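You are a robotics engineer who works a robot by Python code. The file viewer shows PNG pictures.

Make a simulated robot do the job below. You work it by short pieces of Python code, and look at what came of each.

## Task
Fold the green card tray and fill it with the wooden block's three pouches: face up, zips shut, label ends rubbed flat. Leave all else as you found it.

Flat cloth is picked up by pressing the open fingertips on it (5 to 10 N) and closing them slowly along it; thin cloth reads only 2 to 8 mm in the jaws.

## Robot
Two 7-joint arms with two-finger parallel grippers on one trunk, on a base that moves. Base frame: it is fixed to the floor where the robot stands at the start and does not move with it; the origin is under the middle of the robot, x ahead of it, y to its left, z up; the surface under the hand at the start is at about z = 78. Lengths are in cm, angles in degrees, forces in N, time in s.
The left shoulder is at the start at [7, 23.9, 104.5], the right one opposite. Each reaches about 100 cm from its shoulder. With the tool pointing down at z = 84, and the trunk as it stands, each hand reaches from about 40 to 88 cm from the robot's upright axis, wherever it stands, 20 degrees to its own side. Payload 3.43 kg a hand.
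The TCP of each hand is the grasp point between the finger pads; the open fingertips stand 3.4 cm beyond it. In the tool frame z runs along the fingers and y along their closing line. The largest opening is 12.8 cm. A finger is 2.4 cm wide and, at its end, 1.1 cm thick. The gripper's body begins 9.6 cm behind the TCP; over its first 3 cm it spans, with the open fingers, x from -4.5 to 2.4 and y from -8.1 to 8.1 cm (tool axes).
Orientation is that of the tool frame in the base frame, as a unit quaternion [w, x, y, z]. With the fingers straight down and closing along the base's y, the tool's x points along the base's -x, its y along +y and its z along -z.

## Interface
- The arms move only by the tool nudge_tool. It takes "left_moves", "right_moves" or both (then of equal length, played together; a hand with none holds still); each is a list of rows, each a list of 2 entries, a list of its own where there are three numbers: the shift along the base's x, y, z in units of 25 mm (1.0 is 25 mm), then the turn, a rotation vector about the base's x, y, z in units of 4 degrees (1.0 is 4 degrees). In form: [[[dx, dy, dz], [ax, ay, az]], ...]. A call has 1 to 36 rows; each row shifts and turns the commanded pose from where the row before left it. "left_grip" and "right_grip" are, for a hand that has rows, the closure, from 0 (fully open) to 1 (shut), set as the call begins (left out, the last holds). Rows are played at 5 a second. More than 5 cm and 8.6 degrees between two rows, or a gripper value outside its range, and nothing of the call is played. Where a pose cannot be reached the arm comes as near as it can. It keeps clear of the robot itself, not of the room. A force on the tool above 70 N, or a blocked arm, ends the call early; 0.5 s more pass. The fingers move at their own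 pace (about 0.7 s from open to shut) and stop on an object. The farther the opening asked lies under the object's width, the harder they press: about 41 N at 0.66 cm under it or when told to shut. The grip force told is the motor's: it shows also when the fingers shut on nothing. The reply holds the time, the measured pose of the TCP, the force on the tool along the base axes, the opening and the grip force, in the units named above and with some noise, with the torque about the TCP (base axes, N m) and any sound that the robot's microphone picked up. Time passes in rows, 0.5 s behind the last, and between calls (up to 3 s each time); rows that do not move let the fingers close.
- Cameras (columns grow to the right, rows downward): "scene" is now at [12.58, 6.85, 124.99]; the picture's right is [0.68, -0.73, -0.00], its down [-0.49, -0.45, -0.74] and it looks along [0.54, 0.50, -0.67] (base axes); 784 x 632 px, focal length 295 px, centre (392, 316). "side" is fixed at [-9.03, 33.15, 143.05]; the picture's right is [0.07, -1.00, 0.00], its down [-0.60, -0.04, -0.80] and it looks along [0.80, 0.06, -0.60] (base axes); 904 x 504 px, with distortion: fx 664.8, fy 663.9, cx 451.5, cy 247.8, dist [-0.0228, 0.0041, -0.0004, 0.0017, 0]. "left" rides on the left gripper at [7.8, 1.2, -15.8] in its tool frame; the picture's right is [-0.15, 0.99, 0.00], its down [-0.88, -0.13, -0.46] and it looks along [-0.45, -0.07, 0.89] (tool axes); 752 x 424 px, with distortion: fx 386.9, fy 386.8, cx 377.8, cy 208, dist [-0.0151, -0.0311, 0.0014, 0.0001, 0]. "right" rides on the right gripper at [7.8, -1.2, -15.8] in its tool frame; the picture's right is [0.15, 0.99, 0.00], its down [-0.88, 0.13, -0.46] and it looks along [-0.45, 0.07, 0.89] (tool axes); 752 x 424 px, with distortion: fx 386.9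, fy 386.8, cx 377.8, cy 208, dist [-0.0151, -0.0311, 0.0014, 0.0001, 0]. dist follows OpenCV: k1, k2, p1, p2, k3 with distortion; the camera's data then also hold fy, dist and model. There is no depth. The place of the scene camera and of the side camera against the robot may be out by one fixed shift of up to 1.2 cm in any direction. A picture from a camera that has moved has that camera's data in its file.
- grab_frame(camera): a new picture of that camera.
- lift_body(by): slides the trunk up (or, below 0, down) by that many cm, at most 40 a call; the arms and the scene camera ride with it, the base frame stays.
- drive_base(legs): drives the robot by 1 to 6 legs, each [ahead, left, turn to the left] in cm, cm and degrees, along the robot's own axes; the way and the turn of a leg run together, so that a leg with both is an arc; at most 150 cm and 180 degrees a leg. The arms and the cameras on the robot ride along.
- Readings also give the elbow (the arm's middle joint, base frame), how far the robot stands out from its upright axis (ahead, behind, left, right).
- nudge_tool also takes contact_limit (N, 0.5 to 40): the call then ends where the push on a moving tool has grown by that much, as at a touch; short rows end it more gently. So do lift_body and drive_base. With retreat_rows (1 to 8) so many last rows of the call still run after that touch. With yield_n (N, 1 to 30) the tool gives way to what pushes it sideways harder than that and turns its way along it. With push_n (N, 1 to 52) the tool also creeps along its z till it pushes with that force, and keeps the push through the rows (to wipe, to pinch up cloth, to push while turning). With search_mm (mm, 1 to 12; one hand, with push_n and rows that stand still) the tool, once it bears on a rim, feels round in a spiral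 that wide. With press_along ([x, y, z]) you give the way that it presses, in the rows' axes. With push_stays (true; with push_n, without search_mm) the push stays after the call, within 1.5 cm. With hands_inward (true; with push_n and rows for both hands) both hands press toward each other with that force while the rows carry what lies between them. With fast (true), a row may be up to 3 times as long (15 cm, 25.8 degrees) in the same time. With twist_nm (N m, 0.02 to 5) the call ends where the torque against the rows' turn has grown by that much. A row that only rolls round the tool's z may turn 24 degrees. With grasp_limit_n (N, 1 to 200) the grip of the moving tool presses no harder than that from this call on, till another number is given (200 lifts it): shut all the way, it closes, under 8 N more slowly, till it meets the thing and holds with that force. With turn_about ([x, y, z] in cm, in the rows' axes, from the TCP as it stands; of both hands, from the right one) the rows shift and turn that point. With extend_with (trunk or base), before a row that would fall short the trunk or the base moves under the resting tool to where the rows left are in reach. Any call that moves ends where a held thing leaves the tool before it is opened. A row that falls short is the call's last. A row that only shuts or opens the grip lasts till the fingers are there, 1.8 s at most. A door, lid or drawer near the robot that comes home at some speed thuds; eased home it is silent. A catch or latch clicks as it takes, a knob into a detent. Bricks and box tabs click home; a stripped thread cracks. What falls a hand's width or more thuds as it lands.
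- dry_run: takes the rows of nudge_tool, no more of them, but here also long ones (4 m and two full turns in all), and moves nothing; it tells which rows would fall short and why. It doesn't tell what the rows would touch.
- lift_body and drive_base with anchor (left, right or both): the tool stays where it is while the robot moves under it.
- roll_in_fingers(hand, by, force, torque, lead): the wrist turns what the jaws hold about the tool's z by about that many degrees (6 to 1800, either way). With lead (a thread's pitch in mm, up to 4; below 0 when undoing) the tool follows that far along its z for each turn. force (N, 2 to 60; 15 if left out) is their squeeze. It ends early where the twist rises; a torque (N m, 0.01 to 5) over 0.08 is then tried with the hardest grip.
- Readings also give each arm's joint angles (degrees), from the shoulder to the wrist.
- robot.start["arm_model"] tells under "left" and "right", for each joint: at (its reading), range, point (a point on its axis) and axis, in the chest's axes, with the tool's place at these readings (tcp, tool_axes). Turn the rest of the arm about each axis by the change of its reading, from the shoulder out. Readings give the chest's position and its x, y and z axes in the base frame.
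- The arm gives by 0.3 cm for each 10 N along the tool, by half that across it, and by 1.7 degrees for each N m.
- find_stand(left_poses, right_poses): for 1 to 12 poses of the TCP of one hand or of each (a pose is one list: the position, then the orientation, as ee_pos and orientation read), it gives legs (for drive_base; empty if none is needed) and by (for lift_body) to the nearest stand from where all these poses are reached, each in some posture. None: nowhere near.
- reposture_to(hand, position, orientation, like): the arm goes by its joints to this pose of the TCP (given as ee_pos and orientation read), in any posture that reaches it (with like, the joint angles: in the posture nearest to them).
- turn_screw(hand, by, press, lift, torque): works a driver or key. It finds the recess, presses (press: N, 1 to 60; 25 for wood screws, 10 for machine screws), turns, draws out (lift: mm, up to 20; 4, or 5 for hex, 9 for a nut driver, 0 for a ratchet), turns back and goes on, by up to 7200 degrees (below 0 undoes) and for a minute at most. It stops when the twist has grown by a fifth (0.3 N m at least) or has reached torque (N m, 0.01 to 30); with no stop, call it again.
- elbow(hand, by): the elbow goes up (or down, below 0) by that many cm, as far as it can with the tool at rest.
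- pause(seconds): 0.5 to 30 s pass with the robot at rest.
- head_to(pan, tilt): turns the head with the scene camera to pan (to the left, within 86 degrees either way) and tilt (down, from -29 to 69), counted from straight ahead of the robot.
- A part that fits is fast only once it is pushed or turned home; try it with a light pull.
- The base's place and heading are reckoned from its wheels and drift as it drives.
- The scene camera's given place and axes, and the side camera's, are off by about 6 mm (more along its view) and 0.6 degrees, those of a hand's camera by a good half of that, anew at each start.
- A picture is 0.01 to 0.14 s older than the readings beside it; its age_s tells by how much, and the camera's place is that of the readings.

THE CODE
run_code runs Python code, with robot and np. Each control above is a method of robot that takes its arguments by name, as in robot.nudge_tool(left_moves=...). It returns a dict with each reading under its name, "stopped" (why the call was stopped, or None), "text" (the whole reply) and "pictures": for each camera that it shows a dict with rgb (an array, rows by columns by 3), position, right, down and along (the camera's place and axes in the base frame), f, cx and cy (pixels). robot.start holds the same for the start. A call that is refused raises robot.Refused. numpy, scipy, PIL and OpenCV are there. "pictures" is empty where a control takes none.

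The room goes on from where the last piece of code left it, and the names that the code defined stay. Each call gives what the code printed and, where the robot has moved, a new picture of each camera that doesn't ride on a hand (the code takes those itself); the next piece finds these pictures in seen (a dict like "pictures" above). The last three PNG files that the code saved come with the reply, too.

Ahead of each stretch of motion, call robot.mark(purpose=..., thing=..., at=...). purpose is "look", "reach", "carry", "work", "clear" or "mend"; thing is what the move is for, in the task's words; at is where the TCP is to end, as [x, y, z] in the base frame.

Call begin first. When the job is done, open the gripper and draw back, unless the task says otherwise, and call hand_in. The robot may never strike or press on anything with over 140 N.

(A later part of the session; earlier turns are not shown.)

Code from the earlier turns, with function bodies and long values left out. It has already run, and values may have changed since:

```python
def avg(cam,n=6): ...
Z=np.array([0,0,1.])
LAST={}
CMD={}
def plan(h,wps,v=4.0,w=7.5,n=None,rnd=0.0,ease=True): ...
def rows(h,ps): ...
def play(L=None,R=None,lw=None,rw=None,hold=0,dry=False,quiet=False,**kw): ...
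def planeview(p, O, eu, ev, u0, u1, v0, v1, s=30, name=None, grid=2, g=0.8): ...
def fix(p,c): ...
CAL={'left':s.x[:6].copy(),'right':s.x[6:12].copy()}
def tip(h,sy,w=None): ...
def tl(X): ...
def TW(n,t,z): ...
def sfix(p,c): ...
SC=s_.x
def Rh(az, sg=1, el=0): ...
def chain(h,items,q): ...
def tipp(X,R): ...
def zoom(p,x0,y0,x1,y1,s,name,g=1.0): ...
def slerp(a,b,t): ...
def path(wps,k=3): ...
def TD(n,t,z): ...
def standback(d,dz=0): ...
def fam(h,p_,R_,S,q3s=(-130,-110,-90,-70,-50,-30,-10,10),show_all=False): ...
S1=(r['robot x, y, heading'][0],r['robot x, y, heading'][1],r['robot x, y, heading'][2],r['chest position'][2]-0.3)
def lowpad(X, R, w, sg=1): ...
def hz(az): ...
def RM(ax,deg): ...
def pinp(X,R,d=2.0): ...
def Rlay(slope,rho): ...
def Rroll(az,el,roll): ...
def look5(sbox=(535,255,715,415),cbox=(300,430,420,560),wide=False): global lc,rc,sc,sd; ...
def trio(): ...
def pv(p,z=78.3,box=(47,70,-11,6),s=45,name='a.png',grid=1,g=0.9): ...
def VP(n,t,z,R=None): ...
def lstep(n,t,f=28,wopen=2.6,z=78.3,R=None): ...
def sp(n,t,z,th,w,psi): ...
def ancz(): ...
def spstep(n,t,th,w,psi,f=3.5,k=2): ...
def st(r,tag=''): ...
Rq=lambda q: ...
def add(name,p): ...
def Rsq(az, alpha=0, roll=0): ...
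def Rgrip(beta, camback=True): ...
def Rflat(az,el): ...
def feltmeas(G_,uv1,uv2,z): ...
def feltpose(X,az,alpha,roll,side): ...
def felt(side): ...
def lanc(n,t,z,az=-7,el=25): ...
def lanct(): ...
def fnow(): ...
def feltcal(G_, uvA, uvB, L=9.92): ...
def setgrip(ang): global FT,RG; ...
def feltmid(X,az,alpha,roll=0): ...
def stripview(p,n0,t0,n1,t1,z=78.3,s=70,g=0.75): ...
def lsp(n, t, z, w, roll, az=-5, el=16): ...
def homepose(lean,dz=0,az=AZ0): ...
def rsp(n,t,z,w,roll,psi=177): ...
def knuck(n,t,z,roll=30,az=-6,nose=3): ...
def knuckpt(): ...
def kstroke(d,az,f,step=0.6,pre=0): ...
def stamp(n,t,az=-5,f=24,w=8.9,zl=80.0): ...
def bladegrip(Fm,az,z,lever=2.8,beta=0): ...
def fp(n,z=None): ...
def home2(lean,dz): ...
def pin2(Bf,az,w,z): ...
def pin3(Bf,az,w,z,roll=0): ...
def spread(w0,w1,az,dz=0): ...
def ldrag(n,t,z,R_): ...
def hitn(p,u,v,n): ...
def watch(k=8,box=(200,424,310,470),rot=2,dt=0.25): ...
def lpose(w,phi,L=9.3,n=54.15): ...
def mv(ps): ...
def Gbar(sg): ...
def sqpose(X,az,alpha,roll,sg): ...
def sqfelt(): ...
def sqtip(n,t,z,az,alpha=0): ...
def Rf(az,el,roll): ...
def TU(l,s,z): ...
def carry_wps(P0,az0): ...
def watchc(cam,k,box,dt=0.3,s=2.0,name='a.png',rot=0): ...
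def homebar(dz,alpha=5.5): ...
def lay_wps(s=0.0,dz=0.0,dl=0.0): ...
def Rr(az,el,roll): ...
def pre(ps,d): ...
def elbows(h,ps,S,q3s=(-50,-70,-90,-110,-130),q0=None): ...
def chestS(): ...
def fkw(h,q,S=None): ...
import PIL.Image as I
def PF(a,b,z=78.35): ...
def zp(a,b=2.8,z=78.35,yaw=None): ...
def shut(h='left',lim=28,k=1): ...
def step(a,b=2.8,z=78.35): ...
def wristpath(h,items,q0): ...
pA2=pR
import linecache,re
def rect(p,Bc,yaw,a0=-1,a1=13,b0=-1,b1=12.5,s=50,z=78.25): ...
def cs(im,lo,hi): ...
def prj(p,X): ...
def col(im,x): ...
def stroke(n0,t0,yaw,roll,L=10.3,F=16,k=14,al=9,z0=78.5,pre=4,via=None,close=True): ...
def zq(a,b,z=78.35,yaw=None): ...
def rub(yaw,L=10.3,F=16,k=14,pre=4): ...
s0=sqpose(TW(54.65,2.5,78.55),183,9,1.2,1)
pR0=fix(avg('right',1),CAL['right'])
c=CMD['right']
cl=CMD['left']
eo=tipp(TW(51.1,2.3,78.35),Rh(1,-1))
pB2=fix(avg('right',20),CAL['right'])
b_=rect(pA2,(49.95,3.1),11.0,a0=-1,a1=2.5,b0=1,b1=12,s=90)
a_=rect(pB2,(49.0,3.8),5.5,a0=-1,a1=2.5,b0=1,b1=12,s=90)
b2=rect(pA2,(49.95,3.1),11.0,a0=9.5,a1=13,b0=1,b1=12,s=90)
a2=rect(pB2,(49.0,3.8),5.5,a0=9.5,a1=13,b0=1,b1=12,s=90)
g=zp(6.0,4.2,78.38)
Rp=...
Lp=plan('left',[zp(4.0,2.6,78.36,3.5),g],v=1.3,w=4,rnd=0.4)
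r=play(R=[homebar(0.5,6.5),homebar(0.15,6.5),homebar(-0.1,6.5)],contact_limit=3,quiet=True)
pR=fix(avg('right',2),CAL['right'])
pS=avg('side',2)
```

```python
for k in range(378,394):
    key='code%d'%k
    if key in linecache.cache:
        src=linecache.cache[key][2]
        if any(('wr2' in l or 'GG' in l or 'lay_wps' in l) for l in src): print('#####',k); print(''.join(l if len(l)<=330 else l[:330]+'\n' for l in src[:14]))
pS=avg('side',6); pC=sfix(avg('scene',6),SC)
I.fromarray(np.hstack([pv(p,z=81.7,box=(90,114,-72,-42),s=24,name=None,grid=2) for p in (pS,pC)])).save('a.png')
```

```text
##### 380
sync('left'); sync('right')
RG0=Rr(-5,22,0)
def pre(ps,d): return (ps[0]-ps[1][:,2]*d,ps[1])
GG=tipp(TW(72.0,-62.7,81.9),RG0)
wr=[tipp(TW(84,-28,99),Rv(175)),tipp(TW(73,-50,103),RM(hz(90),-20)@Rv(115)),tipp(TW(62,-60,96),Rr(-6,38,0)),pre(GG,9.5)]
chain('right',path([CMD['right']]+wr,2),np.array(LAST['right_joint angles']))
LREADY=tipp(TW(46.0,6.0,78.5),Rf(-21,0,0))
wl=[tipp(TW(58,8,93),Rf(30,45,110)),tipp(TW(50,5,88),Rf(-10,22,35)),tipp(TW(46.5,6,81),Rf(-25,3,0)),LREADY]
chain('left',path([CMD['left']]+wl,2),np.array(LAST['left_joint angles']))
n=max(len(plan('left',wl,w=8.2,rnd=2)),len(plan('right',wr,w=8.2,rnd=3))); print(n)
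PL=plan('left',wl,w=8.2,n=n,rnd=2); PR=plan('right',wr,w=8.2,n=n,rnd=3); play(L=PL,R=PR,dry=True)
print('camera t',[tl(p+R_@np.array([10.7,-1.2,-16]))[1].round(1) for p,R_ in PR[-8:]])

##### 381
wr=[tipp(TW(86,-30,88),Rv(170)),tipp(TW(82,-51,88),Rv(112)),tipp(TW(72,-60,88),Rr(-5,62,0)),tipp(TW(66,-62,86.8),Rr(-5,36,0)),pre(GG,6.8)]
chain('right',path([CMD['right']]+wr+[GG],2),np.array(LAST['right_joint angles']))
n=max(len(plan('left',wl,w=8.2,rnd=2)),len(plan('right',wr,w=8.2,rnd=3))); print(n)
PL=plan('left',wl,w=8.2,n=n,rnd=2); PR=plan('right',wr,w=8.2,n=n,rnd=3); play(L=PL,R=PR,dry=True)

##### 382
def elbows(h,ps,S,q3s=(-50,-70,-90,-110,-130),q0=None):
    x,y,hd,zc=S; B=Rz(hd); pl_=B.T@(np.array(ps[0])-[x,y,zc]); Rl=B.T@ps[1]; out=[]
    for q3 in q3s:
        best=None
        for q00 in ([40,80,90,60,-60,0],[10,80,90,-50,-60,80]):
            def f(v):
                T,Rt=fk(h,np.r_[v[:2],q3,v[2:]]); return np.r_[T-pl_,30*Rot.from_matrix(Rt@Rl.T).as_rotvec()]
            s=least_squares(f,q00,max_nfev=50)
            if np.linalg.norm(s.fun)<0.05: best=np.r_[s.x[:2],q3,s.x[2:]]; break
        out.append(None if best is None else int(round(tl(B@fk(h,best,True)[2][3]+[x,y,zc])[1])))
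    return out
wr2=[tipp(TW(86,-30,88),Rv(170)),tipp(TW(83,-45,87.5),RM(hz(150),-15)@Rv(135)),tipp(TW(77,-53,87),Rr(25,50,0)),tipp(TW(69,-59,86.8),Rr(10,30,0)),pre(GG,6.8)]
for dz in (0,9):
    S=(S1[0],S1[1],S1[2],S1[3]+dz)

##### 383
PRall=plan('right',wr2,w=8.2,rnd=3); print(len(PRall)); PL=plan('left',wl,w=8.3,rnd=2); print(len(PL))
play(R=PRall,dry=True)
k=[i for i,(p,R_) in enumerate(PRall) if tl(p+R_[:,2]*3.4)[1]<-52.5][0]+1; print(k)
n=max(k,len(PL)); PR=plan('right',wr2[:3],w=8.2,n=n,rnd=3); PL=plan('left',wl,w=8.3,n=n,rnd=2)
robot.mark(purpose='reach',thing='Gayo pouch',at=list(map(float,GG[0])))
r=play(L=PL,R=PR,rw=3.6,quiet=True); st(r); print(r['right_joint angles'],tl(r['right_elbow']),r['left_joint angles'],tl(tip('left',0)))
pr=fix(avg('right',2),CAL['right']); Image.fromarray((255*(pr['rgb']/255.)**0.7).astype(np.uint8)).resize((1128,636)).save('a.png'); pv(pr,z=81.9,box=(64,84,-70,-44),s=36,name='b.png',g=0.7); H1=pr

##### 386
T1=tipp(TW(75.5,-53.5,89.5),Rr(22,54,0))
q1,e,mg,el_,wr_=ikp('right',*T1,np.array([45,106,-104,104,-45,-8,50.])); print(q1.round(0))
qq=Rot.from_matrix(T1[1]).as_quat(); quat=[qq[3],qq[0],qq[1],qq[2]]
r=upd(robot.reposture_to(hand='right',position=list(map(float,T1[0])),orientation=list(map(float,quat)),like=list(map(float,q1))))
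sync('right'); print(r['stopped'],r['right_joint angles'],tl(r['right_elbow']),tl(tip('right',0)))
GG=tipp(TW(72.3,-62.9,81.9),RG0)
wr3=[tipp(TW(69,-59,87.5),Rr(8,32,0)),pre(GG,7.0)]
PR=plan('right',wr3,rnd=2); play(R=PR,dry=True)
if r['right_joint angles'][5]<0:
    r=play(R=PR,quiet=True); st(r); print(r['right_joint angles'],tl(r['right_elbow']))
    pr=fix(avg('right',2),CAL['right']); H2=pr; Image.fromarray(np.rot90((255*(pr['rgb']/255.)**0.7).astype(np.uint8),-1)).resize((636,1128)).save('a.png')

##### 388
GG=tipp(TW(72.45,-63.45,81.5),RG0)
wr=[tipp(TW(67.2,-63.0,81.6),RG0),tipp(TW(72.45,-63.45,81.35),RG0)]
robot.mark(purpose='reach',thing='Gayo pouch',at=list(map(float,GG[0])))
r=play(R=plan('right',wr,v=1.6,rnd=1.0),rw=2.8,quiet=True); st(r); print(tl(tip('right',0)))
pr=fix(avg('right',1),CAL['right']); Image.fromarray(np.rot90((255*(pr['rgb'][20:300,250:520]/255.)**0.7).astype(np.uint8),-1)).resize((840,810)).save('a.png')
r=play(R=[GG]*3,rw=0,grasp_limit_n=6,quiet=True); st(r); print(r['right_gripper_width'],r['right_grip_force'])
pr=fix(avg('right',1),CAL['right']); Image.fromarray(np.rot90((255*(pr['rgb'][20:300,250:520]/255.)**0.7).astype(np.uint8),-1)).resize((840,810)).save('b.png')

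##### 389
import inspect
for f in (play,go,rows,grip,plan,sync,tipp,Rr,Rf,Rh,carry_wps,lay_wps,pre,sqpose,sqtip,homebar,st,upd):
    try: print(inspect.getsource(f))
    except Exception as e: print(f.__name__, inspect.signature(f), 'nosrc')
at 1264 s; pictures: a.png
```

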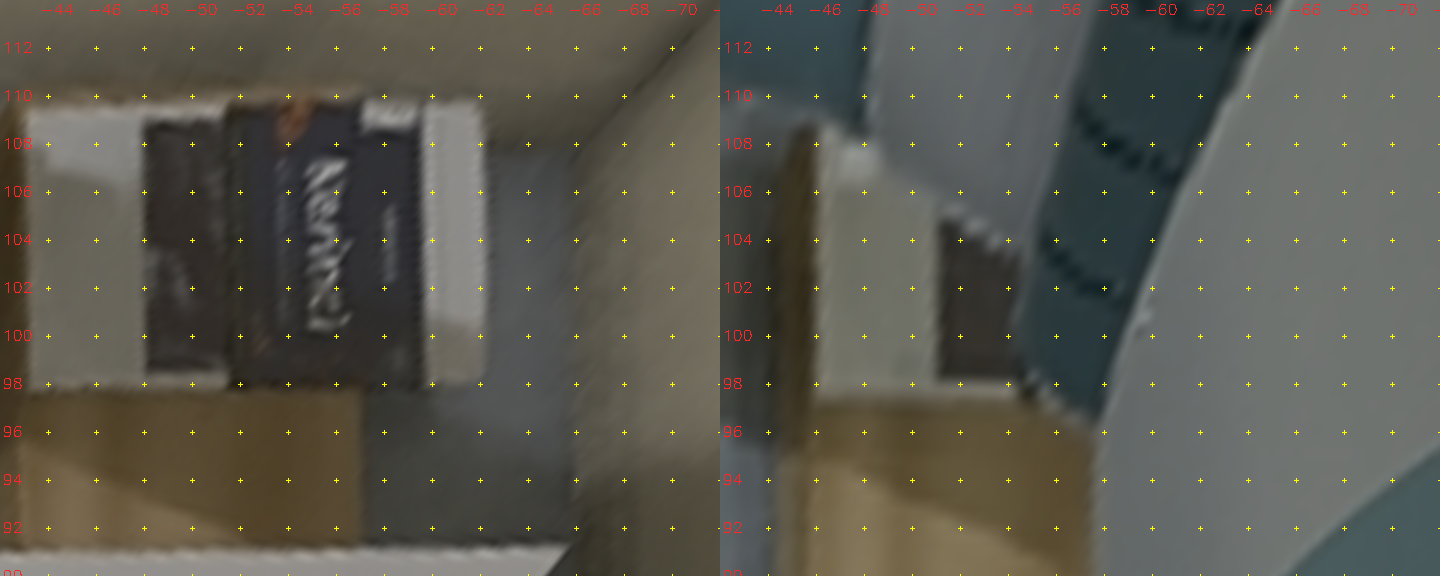

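```python
RK=Rr(-3,30,0); GK=tipp(TW(101.2,-63.5,81.4),RK); PK=tipp(TW(94.0,-63.0,83.3),RK)
for q3 in (-90,-110,-130):
    print(chain('right',[('PK',*PK),('GK',*GK)],np.array([40,70,q3,50,-70,-45,105.])).round(0))
print(LAST['chest position'],S1,LAST['trunk travel left (down, up)'])
items=[(TW(87.5,-18.5,84.5),-88,88,-58,-152),(TW(86,-30,90),-95,70,-40,-85),(TW(86,-42,92),-102,25,-27,-15),(TW(87,-53,90),-108,-30,-27,55),(TW(90.5,-60.5,86),-110,-62,-38,95)]
wk=wristpath('right',items,LAST['right_joint angles'])
```

```text
PK       [  33.   82. -100.   68.  -50.  -33.   84.] e 0.00 mg 46 elbow [ 53. -60. 126.] wrist [ 71. -62.  97.]
GK       [  36.   71. -100.   44.  -68.  -23.  105.] e 0.00 mg 41 elbow [ 56. -55. 120.] wrist [ 78. -62.  95.]
[  36.   71. -100.   44.  -68.  -23.  105.]
PK       [  43.   82. -112.   68.  -49.  -34.   86.] e 0.00 mg 34 elbow [ 54. -60. 126.] wrist [ 71. -62.  97.]
GK       [  43.   71. -112.   44.  -64.  -25.  108.] e 0.00 mg 34 elbow [ 57. -54. 120.] wrist [ 78. -62.  95.]
[  43.   71. -112.   44.  -64.  -25.  108.]
PK       [  53.   81. -125.   68.  -49.  -36.   89.] e 0.00 mg 21 elbow [ 55. -59. 127.] wrist [ 71. -62.  97.]
GK       [  49.   69. -125.   44.  -60.  -28.  111.] e 0.00 mg 21 elbow [ 58. -53. 121.] wrist [ 78. -62.  95.]
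[  49.   69. -125.   44.  -60.  -28.  111.]
[10.4, -9.62, 134.39] (9.93, -9.59, 52.6, 133.83999999999997) [-82.4, 11.6]
[  65.   61.  -88.   76.   88.  -58. -152.] res 0.0 tips [ 87.5 -18.5  84.5] az 74 el 79 cam [94. 34. 11.] elbow [ 64. -45. 124.]
[ 67.  83. -95.  99.  70. -40. -85.] res 0.0 tips [ 86. -30.  90.] az 35 el 65 cam [ 80. -58.  15.] elbow [ 56. -58. 130.]
[  63.   95. -102.  107.   25.  -27.  -15.] res 0.0 tips [ 86. -42.  92.] az 15 el 49 cam [ 30. -95.   5.] elbow [ 49. -64. 134.]
[  53.   97. -108.   98.  -30.  -27.   55.] res 0.0 tips [ 87. -53.  90.] az 7 el 38 cam [   4. -100.   -9.] elbow [ 48. -65. 134.]
[  40.   87. -110.   77.  -62.  -38.   95.] res 0.0 tips [ 90.5 -60.5  86. ] az 6 el 29 cam [  6. -99.  -9.] elbow [ 52. -62. 129.]
at 1264 s; pictures: none, as the robot has not moved
```

```python
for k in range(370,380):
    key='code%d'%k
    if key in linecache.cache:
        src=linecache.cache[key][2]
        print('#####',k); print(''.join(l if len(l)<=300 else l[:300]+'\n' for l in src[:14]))
pS=avg('side',6); pC=sfix(avg('scene',6),SC)
O=TU(0,0,78.6); eu=TU(1,0,78.6)-O; ev=TU(0,1,78.6)-O
I.fromarray(np.hstack([planeview(p,O,eu,ev,-16,16,-12,12,s=24,grid=2) for p in (pS,pC)])).save('a.png')
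```

```text
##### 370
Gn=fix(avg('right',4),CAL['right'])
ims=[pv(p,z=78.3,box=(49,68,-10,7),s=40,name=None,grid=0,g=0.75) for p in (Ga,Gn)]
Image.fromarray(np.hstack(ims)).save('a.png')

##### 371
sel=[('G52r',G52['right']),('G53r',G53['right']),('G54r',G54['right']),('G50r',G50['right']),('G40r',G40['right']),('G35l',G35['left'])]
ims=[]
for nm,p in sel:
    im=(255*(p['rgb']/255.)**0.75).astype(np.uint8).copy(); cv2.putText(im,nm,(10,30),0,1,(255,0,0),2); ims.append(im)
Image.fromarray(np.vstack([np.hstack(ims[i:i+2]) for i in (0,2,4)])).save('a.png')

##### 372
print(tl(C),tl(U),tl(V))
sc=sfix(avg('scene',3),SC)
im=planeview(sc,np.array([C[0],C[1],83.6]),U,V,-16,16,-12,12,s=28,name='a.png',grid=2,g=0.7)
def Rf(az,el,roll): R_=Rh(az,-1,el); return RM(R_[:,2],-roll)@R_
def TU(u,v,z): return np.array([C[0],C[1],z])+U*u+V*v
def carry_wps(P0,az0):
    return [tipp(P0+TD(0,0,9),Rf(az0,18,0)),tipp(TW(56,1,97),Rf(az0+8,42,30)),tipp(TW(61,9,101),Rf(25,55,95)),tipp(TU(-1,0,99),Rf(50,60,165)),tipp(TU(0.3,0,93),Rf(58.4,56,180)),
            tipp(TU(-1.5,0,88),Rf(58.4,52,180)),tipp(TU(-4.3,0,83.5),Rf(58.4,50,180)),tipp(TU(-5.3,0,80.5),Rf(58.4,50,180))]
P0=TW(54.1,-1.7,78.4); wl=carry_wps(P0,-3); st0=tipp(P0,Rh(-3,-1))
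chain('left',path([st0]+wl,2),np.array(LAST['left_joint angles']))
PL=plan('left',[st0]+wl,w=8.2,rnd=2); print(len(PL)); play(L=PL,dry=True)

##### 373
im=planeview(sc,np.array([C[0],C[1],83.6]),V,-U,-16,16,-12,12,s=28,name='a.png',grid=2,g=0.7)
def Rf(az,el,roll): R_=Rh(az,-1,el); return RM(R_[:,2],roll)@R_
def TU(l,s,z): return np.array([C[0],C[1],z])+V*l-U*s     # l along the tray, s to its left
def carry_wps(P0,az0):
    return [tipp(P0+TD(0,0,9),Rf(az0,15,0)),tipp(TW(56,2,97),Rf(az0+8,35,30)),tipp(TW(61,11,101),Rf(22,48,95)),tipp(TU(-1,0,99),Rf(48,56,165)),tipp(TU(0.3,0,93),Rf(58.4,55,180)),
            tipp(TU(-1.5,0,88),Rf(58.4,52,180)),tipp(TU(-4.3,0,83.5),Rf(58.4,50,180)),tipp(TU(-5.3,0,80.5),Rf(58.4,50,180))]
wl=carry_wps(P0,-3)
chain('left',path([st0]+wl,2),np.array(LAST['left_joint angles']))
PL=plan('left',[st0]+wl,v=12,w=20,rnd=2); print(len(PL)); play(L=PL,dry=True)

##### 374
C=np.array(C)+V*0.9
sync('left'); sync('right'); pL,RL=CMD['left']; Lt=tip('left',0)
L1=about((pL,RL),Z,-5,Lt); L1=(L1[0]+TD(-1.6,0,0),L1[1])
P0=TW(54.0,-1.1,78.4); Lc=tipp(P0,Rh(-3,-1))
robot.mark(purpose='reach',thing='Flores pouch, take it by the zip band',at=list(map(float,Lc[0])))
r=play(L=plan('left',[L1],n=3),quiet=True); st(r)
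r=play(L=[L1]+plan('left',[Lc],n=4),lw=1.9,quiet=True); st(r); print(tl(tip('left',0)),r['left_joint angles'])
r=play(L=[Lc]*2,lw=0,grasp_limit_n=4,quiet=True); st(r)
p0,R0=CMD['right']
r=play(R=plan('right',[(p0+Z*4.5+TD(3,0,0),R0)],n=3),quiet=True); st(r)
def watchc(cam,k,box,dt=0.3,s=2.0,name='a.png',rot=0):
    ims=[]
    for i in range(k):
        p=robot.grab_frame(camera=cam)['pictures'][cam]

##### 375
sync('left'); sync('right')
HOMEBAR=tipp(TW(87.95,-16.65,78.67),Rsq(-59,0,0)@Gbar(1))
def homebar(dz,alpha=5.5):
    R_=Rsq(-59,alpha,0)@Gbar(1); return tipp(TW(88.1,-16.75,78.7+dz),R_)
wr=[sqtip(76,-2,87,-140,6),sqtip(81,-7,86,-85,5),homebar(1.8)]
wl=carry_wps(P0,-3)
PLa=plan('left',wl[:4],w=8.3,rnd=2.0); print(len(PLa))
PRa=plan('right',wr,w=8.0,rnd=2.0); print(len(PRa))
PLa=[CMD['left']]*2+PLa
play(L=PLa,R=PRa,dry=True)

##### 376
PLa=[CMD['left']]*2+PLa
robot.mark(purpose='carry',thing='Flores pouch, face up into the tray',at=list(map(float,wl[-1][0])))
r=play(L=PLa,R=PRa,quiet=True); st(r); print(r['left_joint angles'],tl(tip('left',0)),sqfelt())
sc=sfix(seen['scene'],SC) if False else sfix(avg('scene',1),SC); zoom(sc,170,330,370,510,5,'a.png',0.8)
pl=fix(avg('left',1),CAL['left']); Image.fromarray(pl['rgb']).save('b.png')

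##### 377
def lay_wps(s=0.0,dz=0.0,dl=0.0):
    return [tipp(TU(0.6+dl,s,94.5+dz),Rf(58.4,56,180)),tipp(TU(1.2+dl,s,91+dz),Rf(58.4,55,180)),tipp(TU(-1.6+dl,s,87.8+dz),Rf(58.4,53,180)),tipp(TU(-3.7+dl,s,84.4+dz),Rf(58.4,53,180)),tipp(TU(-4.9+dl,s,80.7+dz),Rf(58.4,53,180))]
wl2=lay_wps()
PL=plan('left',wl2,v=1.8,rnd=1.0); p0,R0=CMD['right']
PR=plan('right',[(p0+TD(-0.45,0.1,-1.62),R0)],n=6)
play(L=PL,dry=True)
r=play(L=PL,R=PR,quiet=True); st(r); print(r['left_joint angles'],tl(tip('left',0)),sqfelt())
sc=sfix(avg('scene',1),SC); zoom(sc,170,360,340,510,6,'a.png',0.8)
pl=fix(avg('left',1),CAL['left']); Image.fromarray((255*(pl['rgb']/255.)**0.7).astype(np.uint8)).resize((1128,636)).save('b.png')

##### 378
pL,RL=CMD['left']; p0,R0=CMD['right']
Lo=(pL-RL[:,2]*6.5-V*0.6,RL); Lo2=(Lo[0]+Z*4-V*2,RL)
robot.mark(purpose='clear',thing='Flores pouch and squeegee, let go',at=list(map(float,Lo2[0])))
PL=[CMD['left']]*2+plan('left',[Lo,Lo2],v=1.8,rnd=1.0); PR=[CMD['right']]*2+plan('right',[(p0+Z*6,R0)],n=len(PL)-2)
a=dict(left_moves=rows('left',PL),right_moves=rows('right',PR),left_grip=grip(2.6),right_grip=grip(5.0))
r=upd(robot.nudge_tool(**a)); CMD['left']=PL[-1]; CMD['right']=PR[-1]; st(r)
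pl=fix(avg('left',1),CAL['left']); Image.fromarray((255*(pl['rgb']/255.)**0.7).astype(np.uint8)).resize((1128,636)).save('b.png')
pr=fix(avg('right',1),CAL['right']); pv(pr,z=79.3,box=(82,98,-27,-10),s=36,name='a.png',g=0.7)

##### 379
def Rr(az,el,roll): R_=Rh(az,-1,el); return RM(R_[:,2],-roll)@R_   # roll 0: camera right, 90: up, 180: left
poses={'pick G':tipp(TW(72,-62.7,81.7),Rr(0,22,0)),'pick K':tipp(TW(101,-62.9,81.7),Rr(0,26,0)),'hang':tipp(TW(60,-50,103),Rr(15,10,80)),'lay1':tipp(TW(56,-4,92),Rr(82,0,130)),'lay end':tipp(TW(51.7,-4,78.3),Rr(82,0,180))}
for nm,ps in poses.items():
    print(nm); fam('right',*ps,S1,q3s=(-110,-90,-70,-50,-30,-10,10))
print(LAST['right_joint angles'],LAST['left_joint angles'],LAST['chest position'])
at 1264 s; pictures: a.png
```

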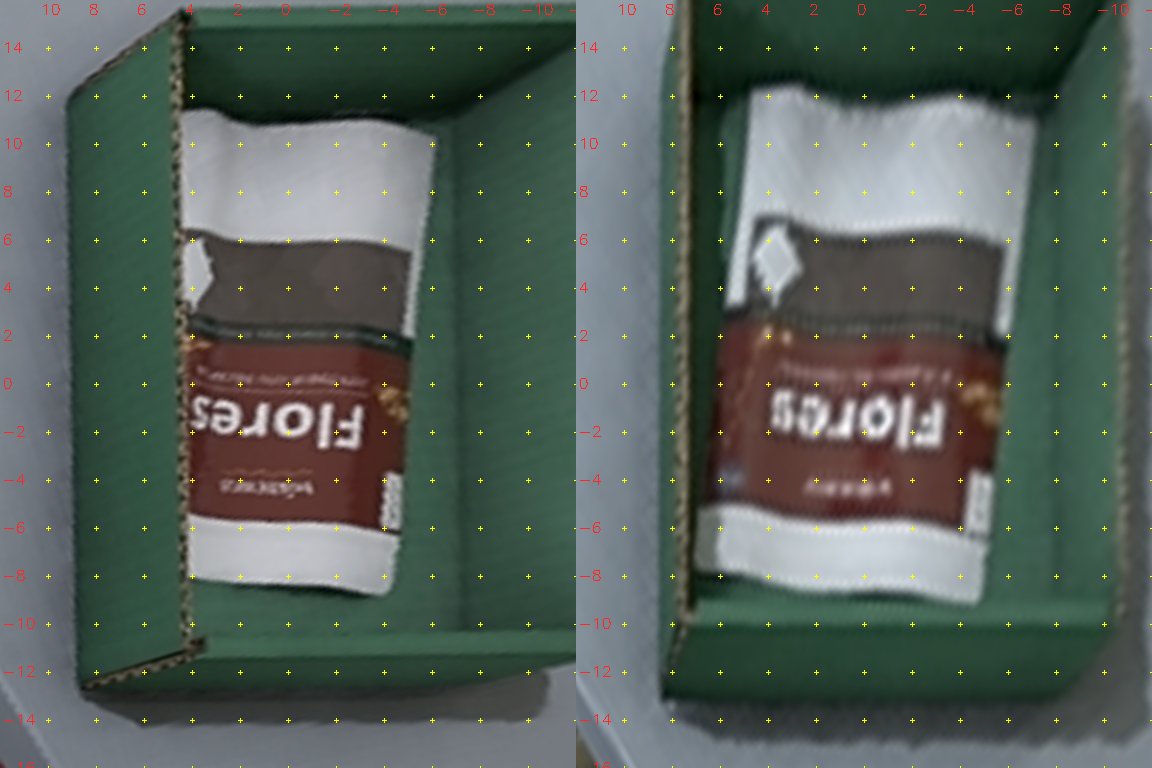

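```python
items=[(TW(88.2,-18,84),-86,88,-60,-158),(TW(89,-30,87.5),-93,70,-41,-88),(TW(90.5,-42,88.5),-100,25,-28,-15),(TW(91,-53,87.5),-105,-28,-27,55)]
wk=wristpath('right',items,LAST['right_joint angles'])+[tipp(TW(91.5,-60.8,85),Rr(1,31,0)),tipp(TW(92.8,-62.8,83.6),RK)]
cR=CMD['right']; PRk=[cR]*2+plan('right',[(cR[0]+Z*2.5,cR[1])]+wk,v=3.4,w=6.5,rnd=1.5); print(len(PRk))
P0=tip('left',0); P0=CMD['left'][0]+CMD['left'][1][:,2]*3.4
wl=carry_wps(P0,5.7); PLk=plan('left',wl[:4],w=8.0,rnd=2.0); print(len(PLk))
play(L=PLk,R=PRk,dry=True)
print('camera t',[tl(p+R_@np.array([10.7,-1.2,-16]))[1].round(1) for p,R_ in PRk[-8:]])
```

```text
[  64.   59.  -86.   72.   88.  -60. -158.] res 0.0 tips [ 88.2 -18.   84. ] az 77 el 80 cam [91. 41. 11.] elbow [ 64. -44. 123.]
[ 64.  78. -93.  92.  70. -41. -88.] res 0.0 tips [ 89.  -30.   87.5] az 28 el 67 cam [ 80. -57.  19.] elbow [ 58. -56. 128.]
[  59.   88. -100.   97.   25.  -28.  -15.] res 0.0 tips [ 90.5 -42.   88.5] az 9 el 49 cam [ 28. -95.  11.] elbow [ 53. -61. 131.]
[  50.   90. -105.   90.  -28.  -27.   55.] res 0.0 tips [ 91.  -53.   87.5] az 4 el 37 cam [   2. -100.   -6.] elbow [ 52. -62. 131.]
27
22
left hand would fall short: row 11, 12, 13, 14, 15, 16, 17, 18, 19, 20, 21, 22 (row 11: the arm would meet the robot's body; short by 0.5 cm and 2.0 degrees; another posture of the arm reaches the last pose; with extend_with the robot looks for a place from which the rows are in reach)
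camera t [np.float64(-54.3), np.float64(-57.6), np.float64(-60.8), np.float64(-63.9), np.float64(-66.8), np.float64(-69.7), np.float64(-72.1), np.float64(-72.6)]
at 1264 s; pictures: scene, side
```

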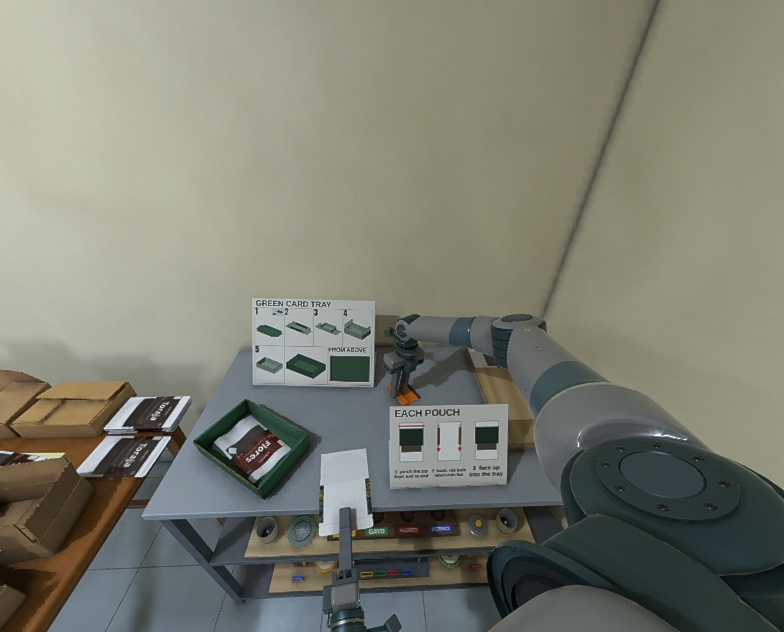

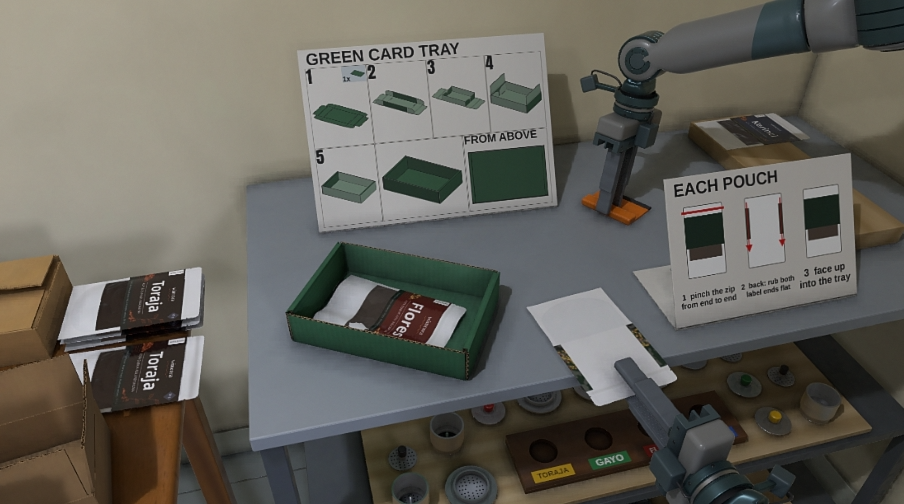

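```python
print(LAST['left_joint angles'],tl(LAST['left_elbow']))
wl=carry_wps(P0,-3); wl[0]=tipp(P0+TD(0,0.5,9),Rf(0,15,0))
PLk=plan('left',wl[:4],w=8.0,rnd=2.0); print(len(PLk)); play(L=PLk,dry=True); play(L=PLk,R=PRk,dry=True)
chain('left',path([CMD['left']]+wl[:4],2),np.array(LAST['left_joint angles']))
```

```text
[-11.8, -4.4, -45.0, 76.7, 35.2, 26.1, 46.0] [-3.57  3.14 92.41]
22
left hand would fall short: row 9, 10, 11, 12, 13, 14, 15, 16, 17, 18, 19, 20, 21, 22 (row 9: the arm would meet the robot's body; short by 0.5 cm and 2.0 degrees; another posture of the arm reaches the last pose; with extend_with the robot looks for a place from which the rows are in reach)
left hand would fall short: row 9, 10, 11, 12, 13, 14, 15, 16, 17, 18, 19, 20, 21, 22 (row 9: the arm would meet the robot's body; short by 0.5 cm and 2.0 degrees; another posture of the arm reaches the last pose; with extend_with the robot looks for a place from which the rows are in reach)
0.1      [-20. -10. -33.  94.  29.  -0.  42.] e 0.01 mg 12 elbow [-6. -3. 94.] wrist [27. -3. 86.]
0.2      [-17.  -6. -41. 108. -18. -23.  94.] e 0.00 mg 16 elbow [-6.  0. 93.] wrist [28. -1. 94.]
1.1      [ -5.  -2. -50. 118. -20. -54.  91.] e 0.00 mg 20 elbow [-0.  7. 91.] wrist [ 31.  -0. 104.]
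1.2      [ 13.  -3. -58. 123. -16. -83.  87.] e 0.00 mg 19 elbow [10. 14. 93.] wrist [ 34.   0. 112.]
2.1      [ 26.  -3. -57. 120.  -6. -98.  65.] e 0.00 mg 16 elbow [18. 19. 97.] wrist [ 39.   3. 117.]
2.2      [ 70.   6. -91. 113.  28. -96.  85.] e 0.00 mg 18 elbow [ 31.  35. 119.] wrist [ 44.   4. 121.]
3.1      [ 77.   6. -94.  99.  41. -88.  55.] e 0.00 mg 26 elbow [ 32.  36. 124.] wrist [ 52.   9. 122.]
3.2      [ 82.   2. -99.  80.  50. -83.  23.] e 0.00 mg 24 elbow [ 34.  34. 128.] wrist [ 60.  13. 121.]
at 1264 s; pictures: scene, side
```

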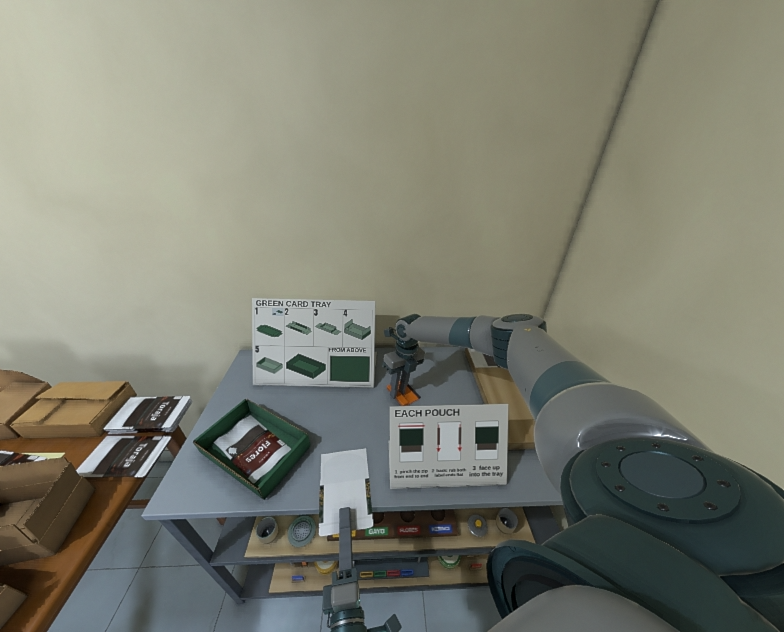

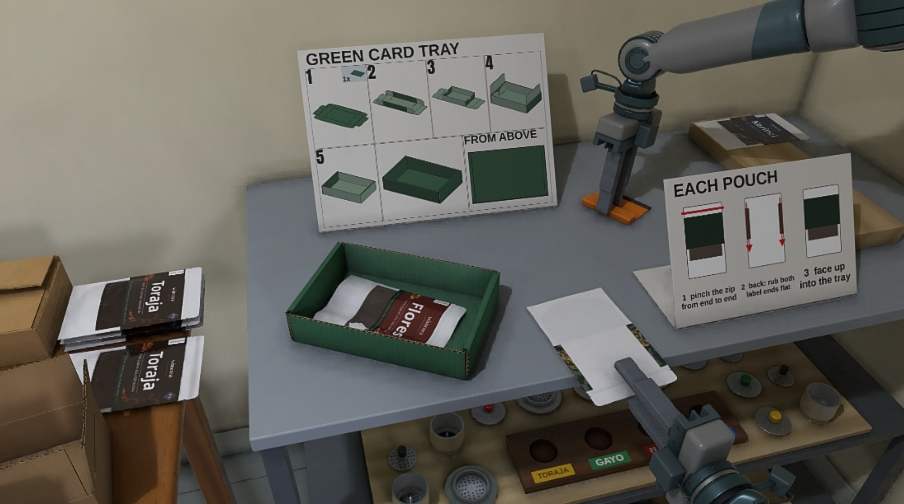

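```python
def dr(L=None,R=None):
    a={}
    n=max(len(x) for x in (L,R) if x is not None)
    for h,ps in (('left',L),('right',R)):
        if ps is not None: a[h+'_moves']=rows(h,list(ps)+[ps[-1]]*(n-len(ps)))
    return robot.dry_run(**a)['text']
end=tipp(TU(-1,0,99),Rf(48,56,165))
var={
'a':[tipp(TW(55.5,1,87),Rf(-2,12,0)),tipp(TW(59,7,96),Rf(-5,30,25)),tipp(TW(63,14,101),Rf(12,48,90)),end],
'b':[tipp(TW(55.5,1,87),Rf(-5,15,5)),tipp(TW(60,8,96),Rf(-10,35,45)),tipp(TW(64,16,101),Rf(10,50,105)),end],
'c':[tipp(TW(55.5,0,87),Rf(5,15,0)),tipp(TW(61,6,97),Rf(10,35,30)),tipp(TW(66,14,101),Rf(25,48,95)),end],
'd':[tipp(TW(55,2,87),Rf(3,18,10)),tipp(TW(58,10,97),Rf(5,38,50)),tipp(TW(63,18,101),Rf(20,50,110)),end],
'e':[tipp(TW(55,0,87),Rf(5,10,0)),tipp(TW(60,6,97),Rf(10,22,40)),tipp(TW(65,15,101),Rf(25,38,100)),end]}
for k,w_ in var.items():
    P_=plan('left',w_,w=8.0,rnd=2.0); print(k,len(P_),dr(L=P_)[:230])
```

```text
a 22 left hand would fall short: row 7, 8, 9, 10, 11, 12, 13, 14, 15, 16, 17, 18, 19, 20, 21, 22 (row 7: joint 5 at its end (1 is at the shoulder); short by 2.6 cm and 7.0 degrees; another posture of the arm reaches the last pose; with
b 21 left hand would fall short: row 7, 8, 9, 10, 11, 12, 13, 14, 15, 16, 17, 18, 19, 20, 21 (row 7: joint 5 at its end (1 is at the shoulder); short by 0.9 cm and 3.0 degrees; another posture of the arm reaches the last pose; with ext
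c 22 left hand would fall short: row 8, 9, 10, 11, 12, 13, 14, 15, 16, 17, 18, 19, 20, 21, 22 (row 8: the arm would meet the robot's body; short by 0.4 cm and 1.0 degrees; another posture of the arm reaches the last pose; with extend_w
d 21 left hand would fall short: row 7, 8, 9, 10, 11, 12, 13, 14, 15, 16, 17, 18, 19, 20, 21 (row 7: joint 5 at its end (1 is at the shoulder); short by 1.4 cm and 4.0 degrees; another posture of the arm reaches the last pose; with ext
e 22 left hand would fall short: row 17, 18, 19, 20, 21, 22 (row 17: the arm would meet the robot's body; short by 1.4 cm and 7.0 degrees; another posture of the arm reaches the last pose; with extend_with the robot looks for a place f
at 1264 s; pictures: scene, side
```

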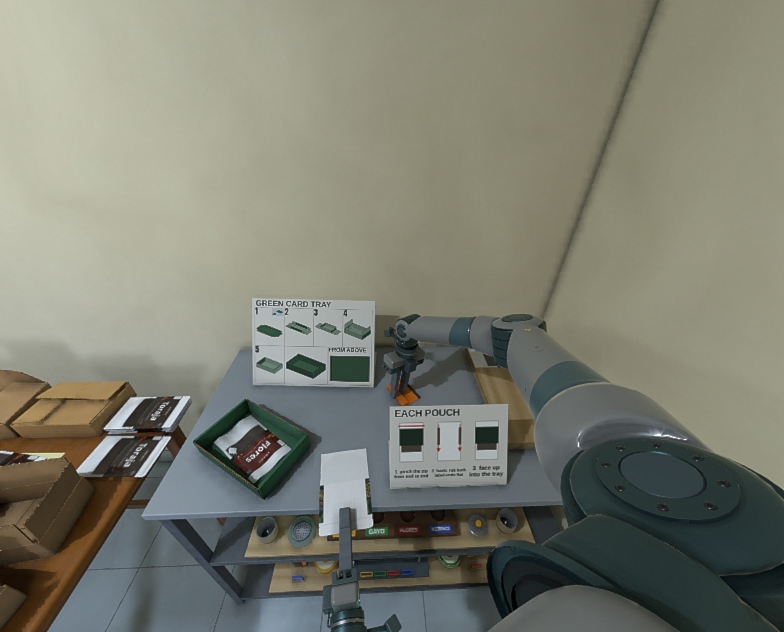

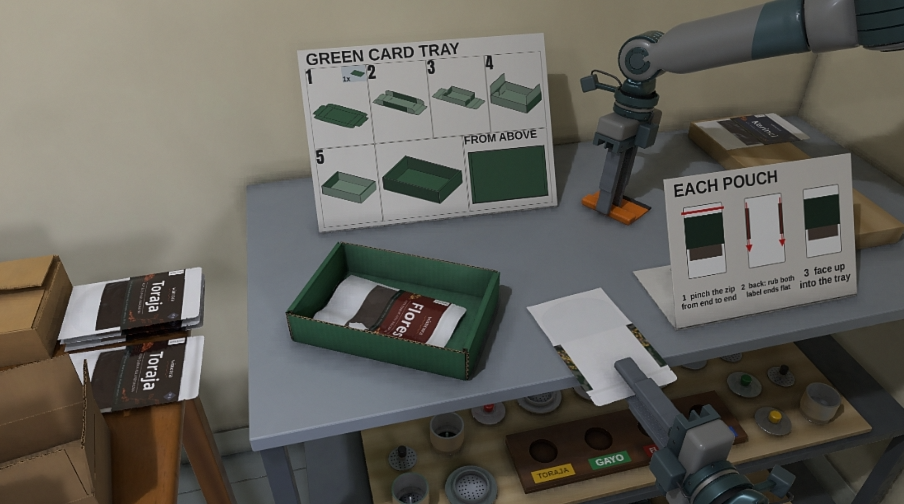

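```python
def cvar(az1,t1=0.0,el1=15):
    return [tipp(TW(55,t1,87),Rf(az1,el1,0)),tipp(TW(58,t1+5,97),Rf(az1+3,35,30)),tipp(TW(62,12,101),Rf(22,48,95)),end]
for t1 in (-1,2):
  for az1 in (-12,-9,-6,-3,-1,1,3,6):
    P_=plan('left',cvar(az1,t1),w=8.0,rnd=2.0); tx=dr(L=P_); m=re.search(r'\(row[^;]*;',tx); print(t1,az1,len(P_),m.group(0) if m else tx[:60])
```

```text
-1 -12 22 every row is in reach
-1 -9 21 every row is in reach
-1 -6 21 (row 6: joint 5 at its end (1 is at the shoulder);
-1 -3 21 (row 6: joint 5 at its end (1 is at the shoulder);
-1 -1 22 (row 7: joint 5 at its end (1 is at the shoulder);
-1 1 22 (row 7: joint 5 at its end (1 is at the shoulder);
-1 3 22 (row 8: the arm would meet the robot's body;
-1 6 22 (row 10: the arm would meet the robot's body;
2 -12 22 every row is in reach
2 -9 21 every row is in reach
2 -6 22 every row is in reach
2 -3 22 (row 6: joint 5 at its end (1 is at the shoulder);
2 -1 22 (row 6: joint 5 at its end (1 is at the shoulder);
2 1 22 (row 7: joint 5 at its end (1 is at the shoulder);
2 3 22 (row 7: joint 5 at its end (1 is at the shoulder);
2 6 22 (row 9: the arm would meet the robot's body;
at 1264 s; pictures: scene, side
```

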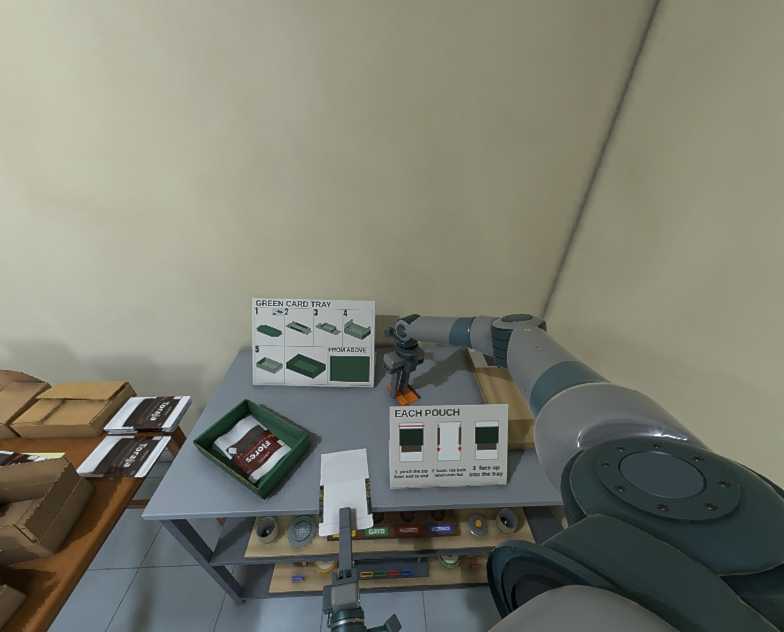

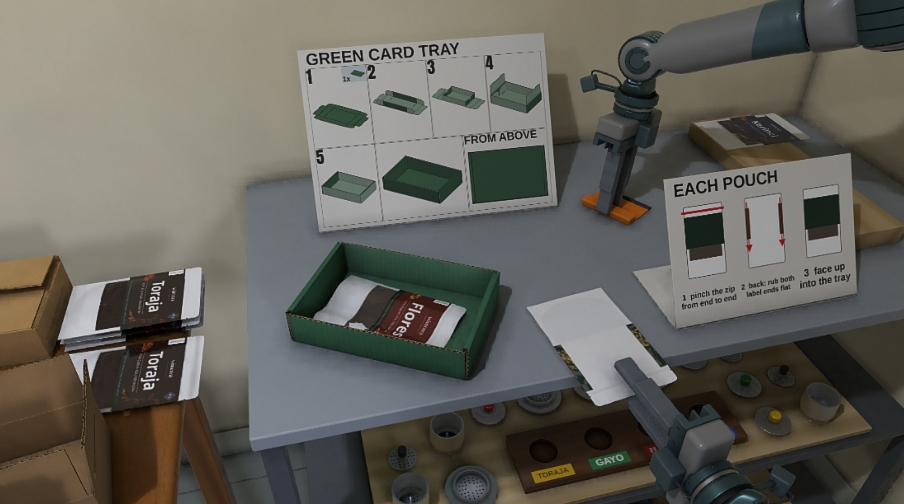

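```python
wl=[tipp(TW(55,1.5,87.5),Rf(-10.5,15,0)),tipp(TW(57.5,5.5,98.5),Rf(-7,35,30)),tipp(TW(62,12,102),Rf(22,48,95)),tipp(TU(-1,0,99.8),Rf(48,56,165))]
PLk=plan('left',wl,w=7.0,v=3.5,rnd=2.0); tx=dr(L=PLk,R=PRk); print(len(PLk),tx)
if tx.startswith('every'):
    robot.mark(purpose='reach',thing='Gayo pouch, by its zip end',at=CMD['left'][0].tolist())
    r=play(L=[CMD['left']]*3,lw=0,grasp_limit_n=4,quiet=True); st(r)
    if r['left_gripper_width']>0.3: r=play(L=[CMD['left']],quiet=True); st(r)
    robot.mark(purpose='carry',thing='Gayo pouch, face up into the tray',at=lay_wps(0,0.8)[-1][0].tolist())
    r=play(L=PLk,R=PRk,rw=3.4,quiet=True); st(r); print(r['left_joint angles'],r['right_joint angles'],tl(r['right_elbow']))
    pC=sfix(avg('scene',1),SC); zoom(pC,170,330,370,510,5,'a.png',0.8)
    pl=fix(avg('left',1),CAL['left']); I.fromarray(pl['rgb']).save('b.png')
    pK=fix(avg('right',2),CAL['right']); I.fromarray(np.rot90((255*(pK['rgb']/255.)**0.7).astype(np.uint8),-1)).resize((636,1128)).save('c.png')
```

```text
24 every row is in reach
 1265.7 L w 0.18 g 22.4 F [ 0.34  0.41 -0.3 ] | R F [ 1.3  -0.21 -0.4 ] T [-0.01  0.03  0.01] [ 87.71 -15.57  79.02] [ 88.88 -17.53  78.69] None
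 1271.9 L w 0.18 g 21.9 F [ 1.23  0.55 -0.3 ] | R F [-0.13 -0.06 -0.3 ] T [ 0.01  0.01 -0.02] [ 93.83 -62.62  85.07] [ 92.11 -62.53  82.1 ] None
[55.9, -2.7, -59.0, 83.2, 13.9, -103.3, -4.6] [20.1, 83.5, -85.5, 71.7, -49.5, -33.7, 81.7] [ 52.36 -60.85 126.88]
at 1274 s; pictures: scene, side, a.png, b.png, c.png
```

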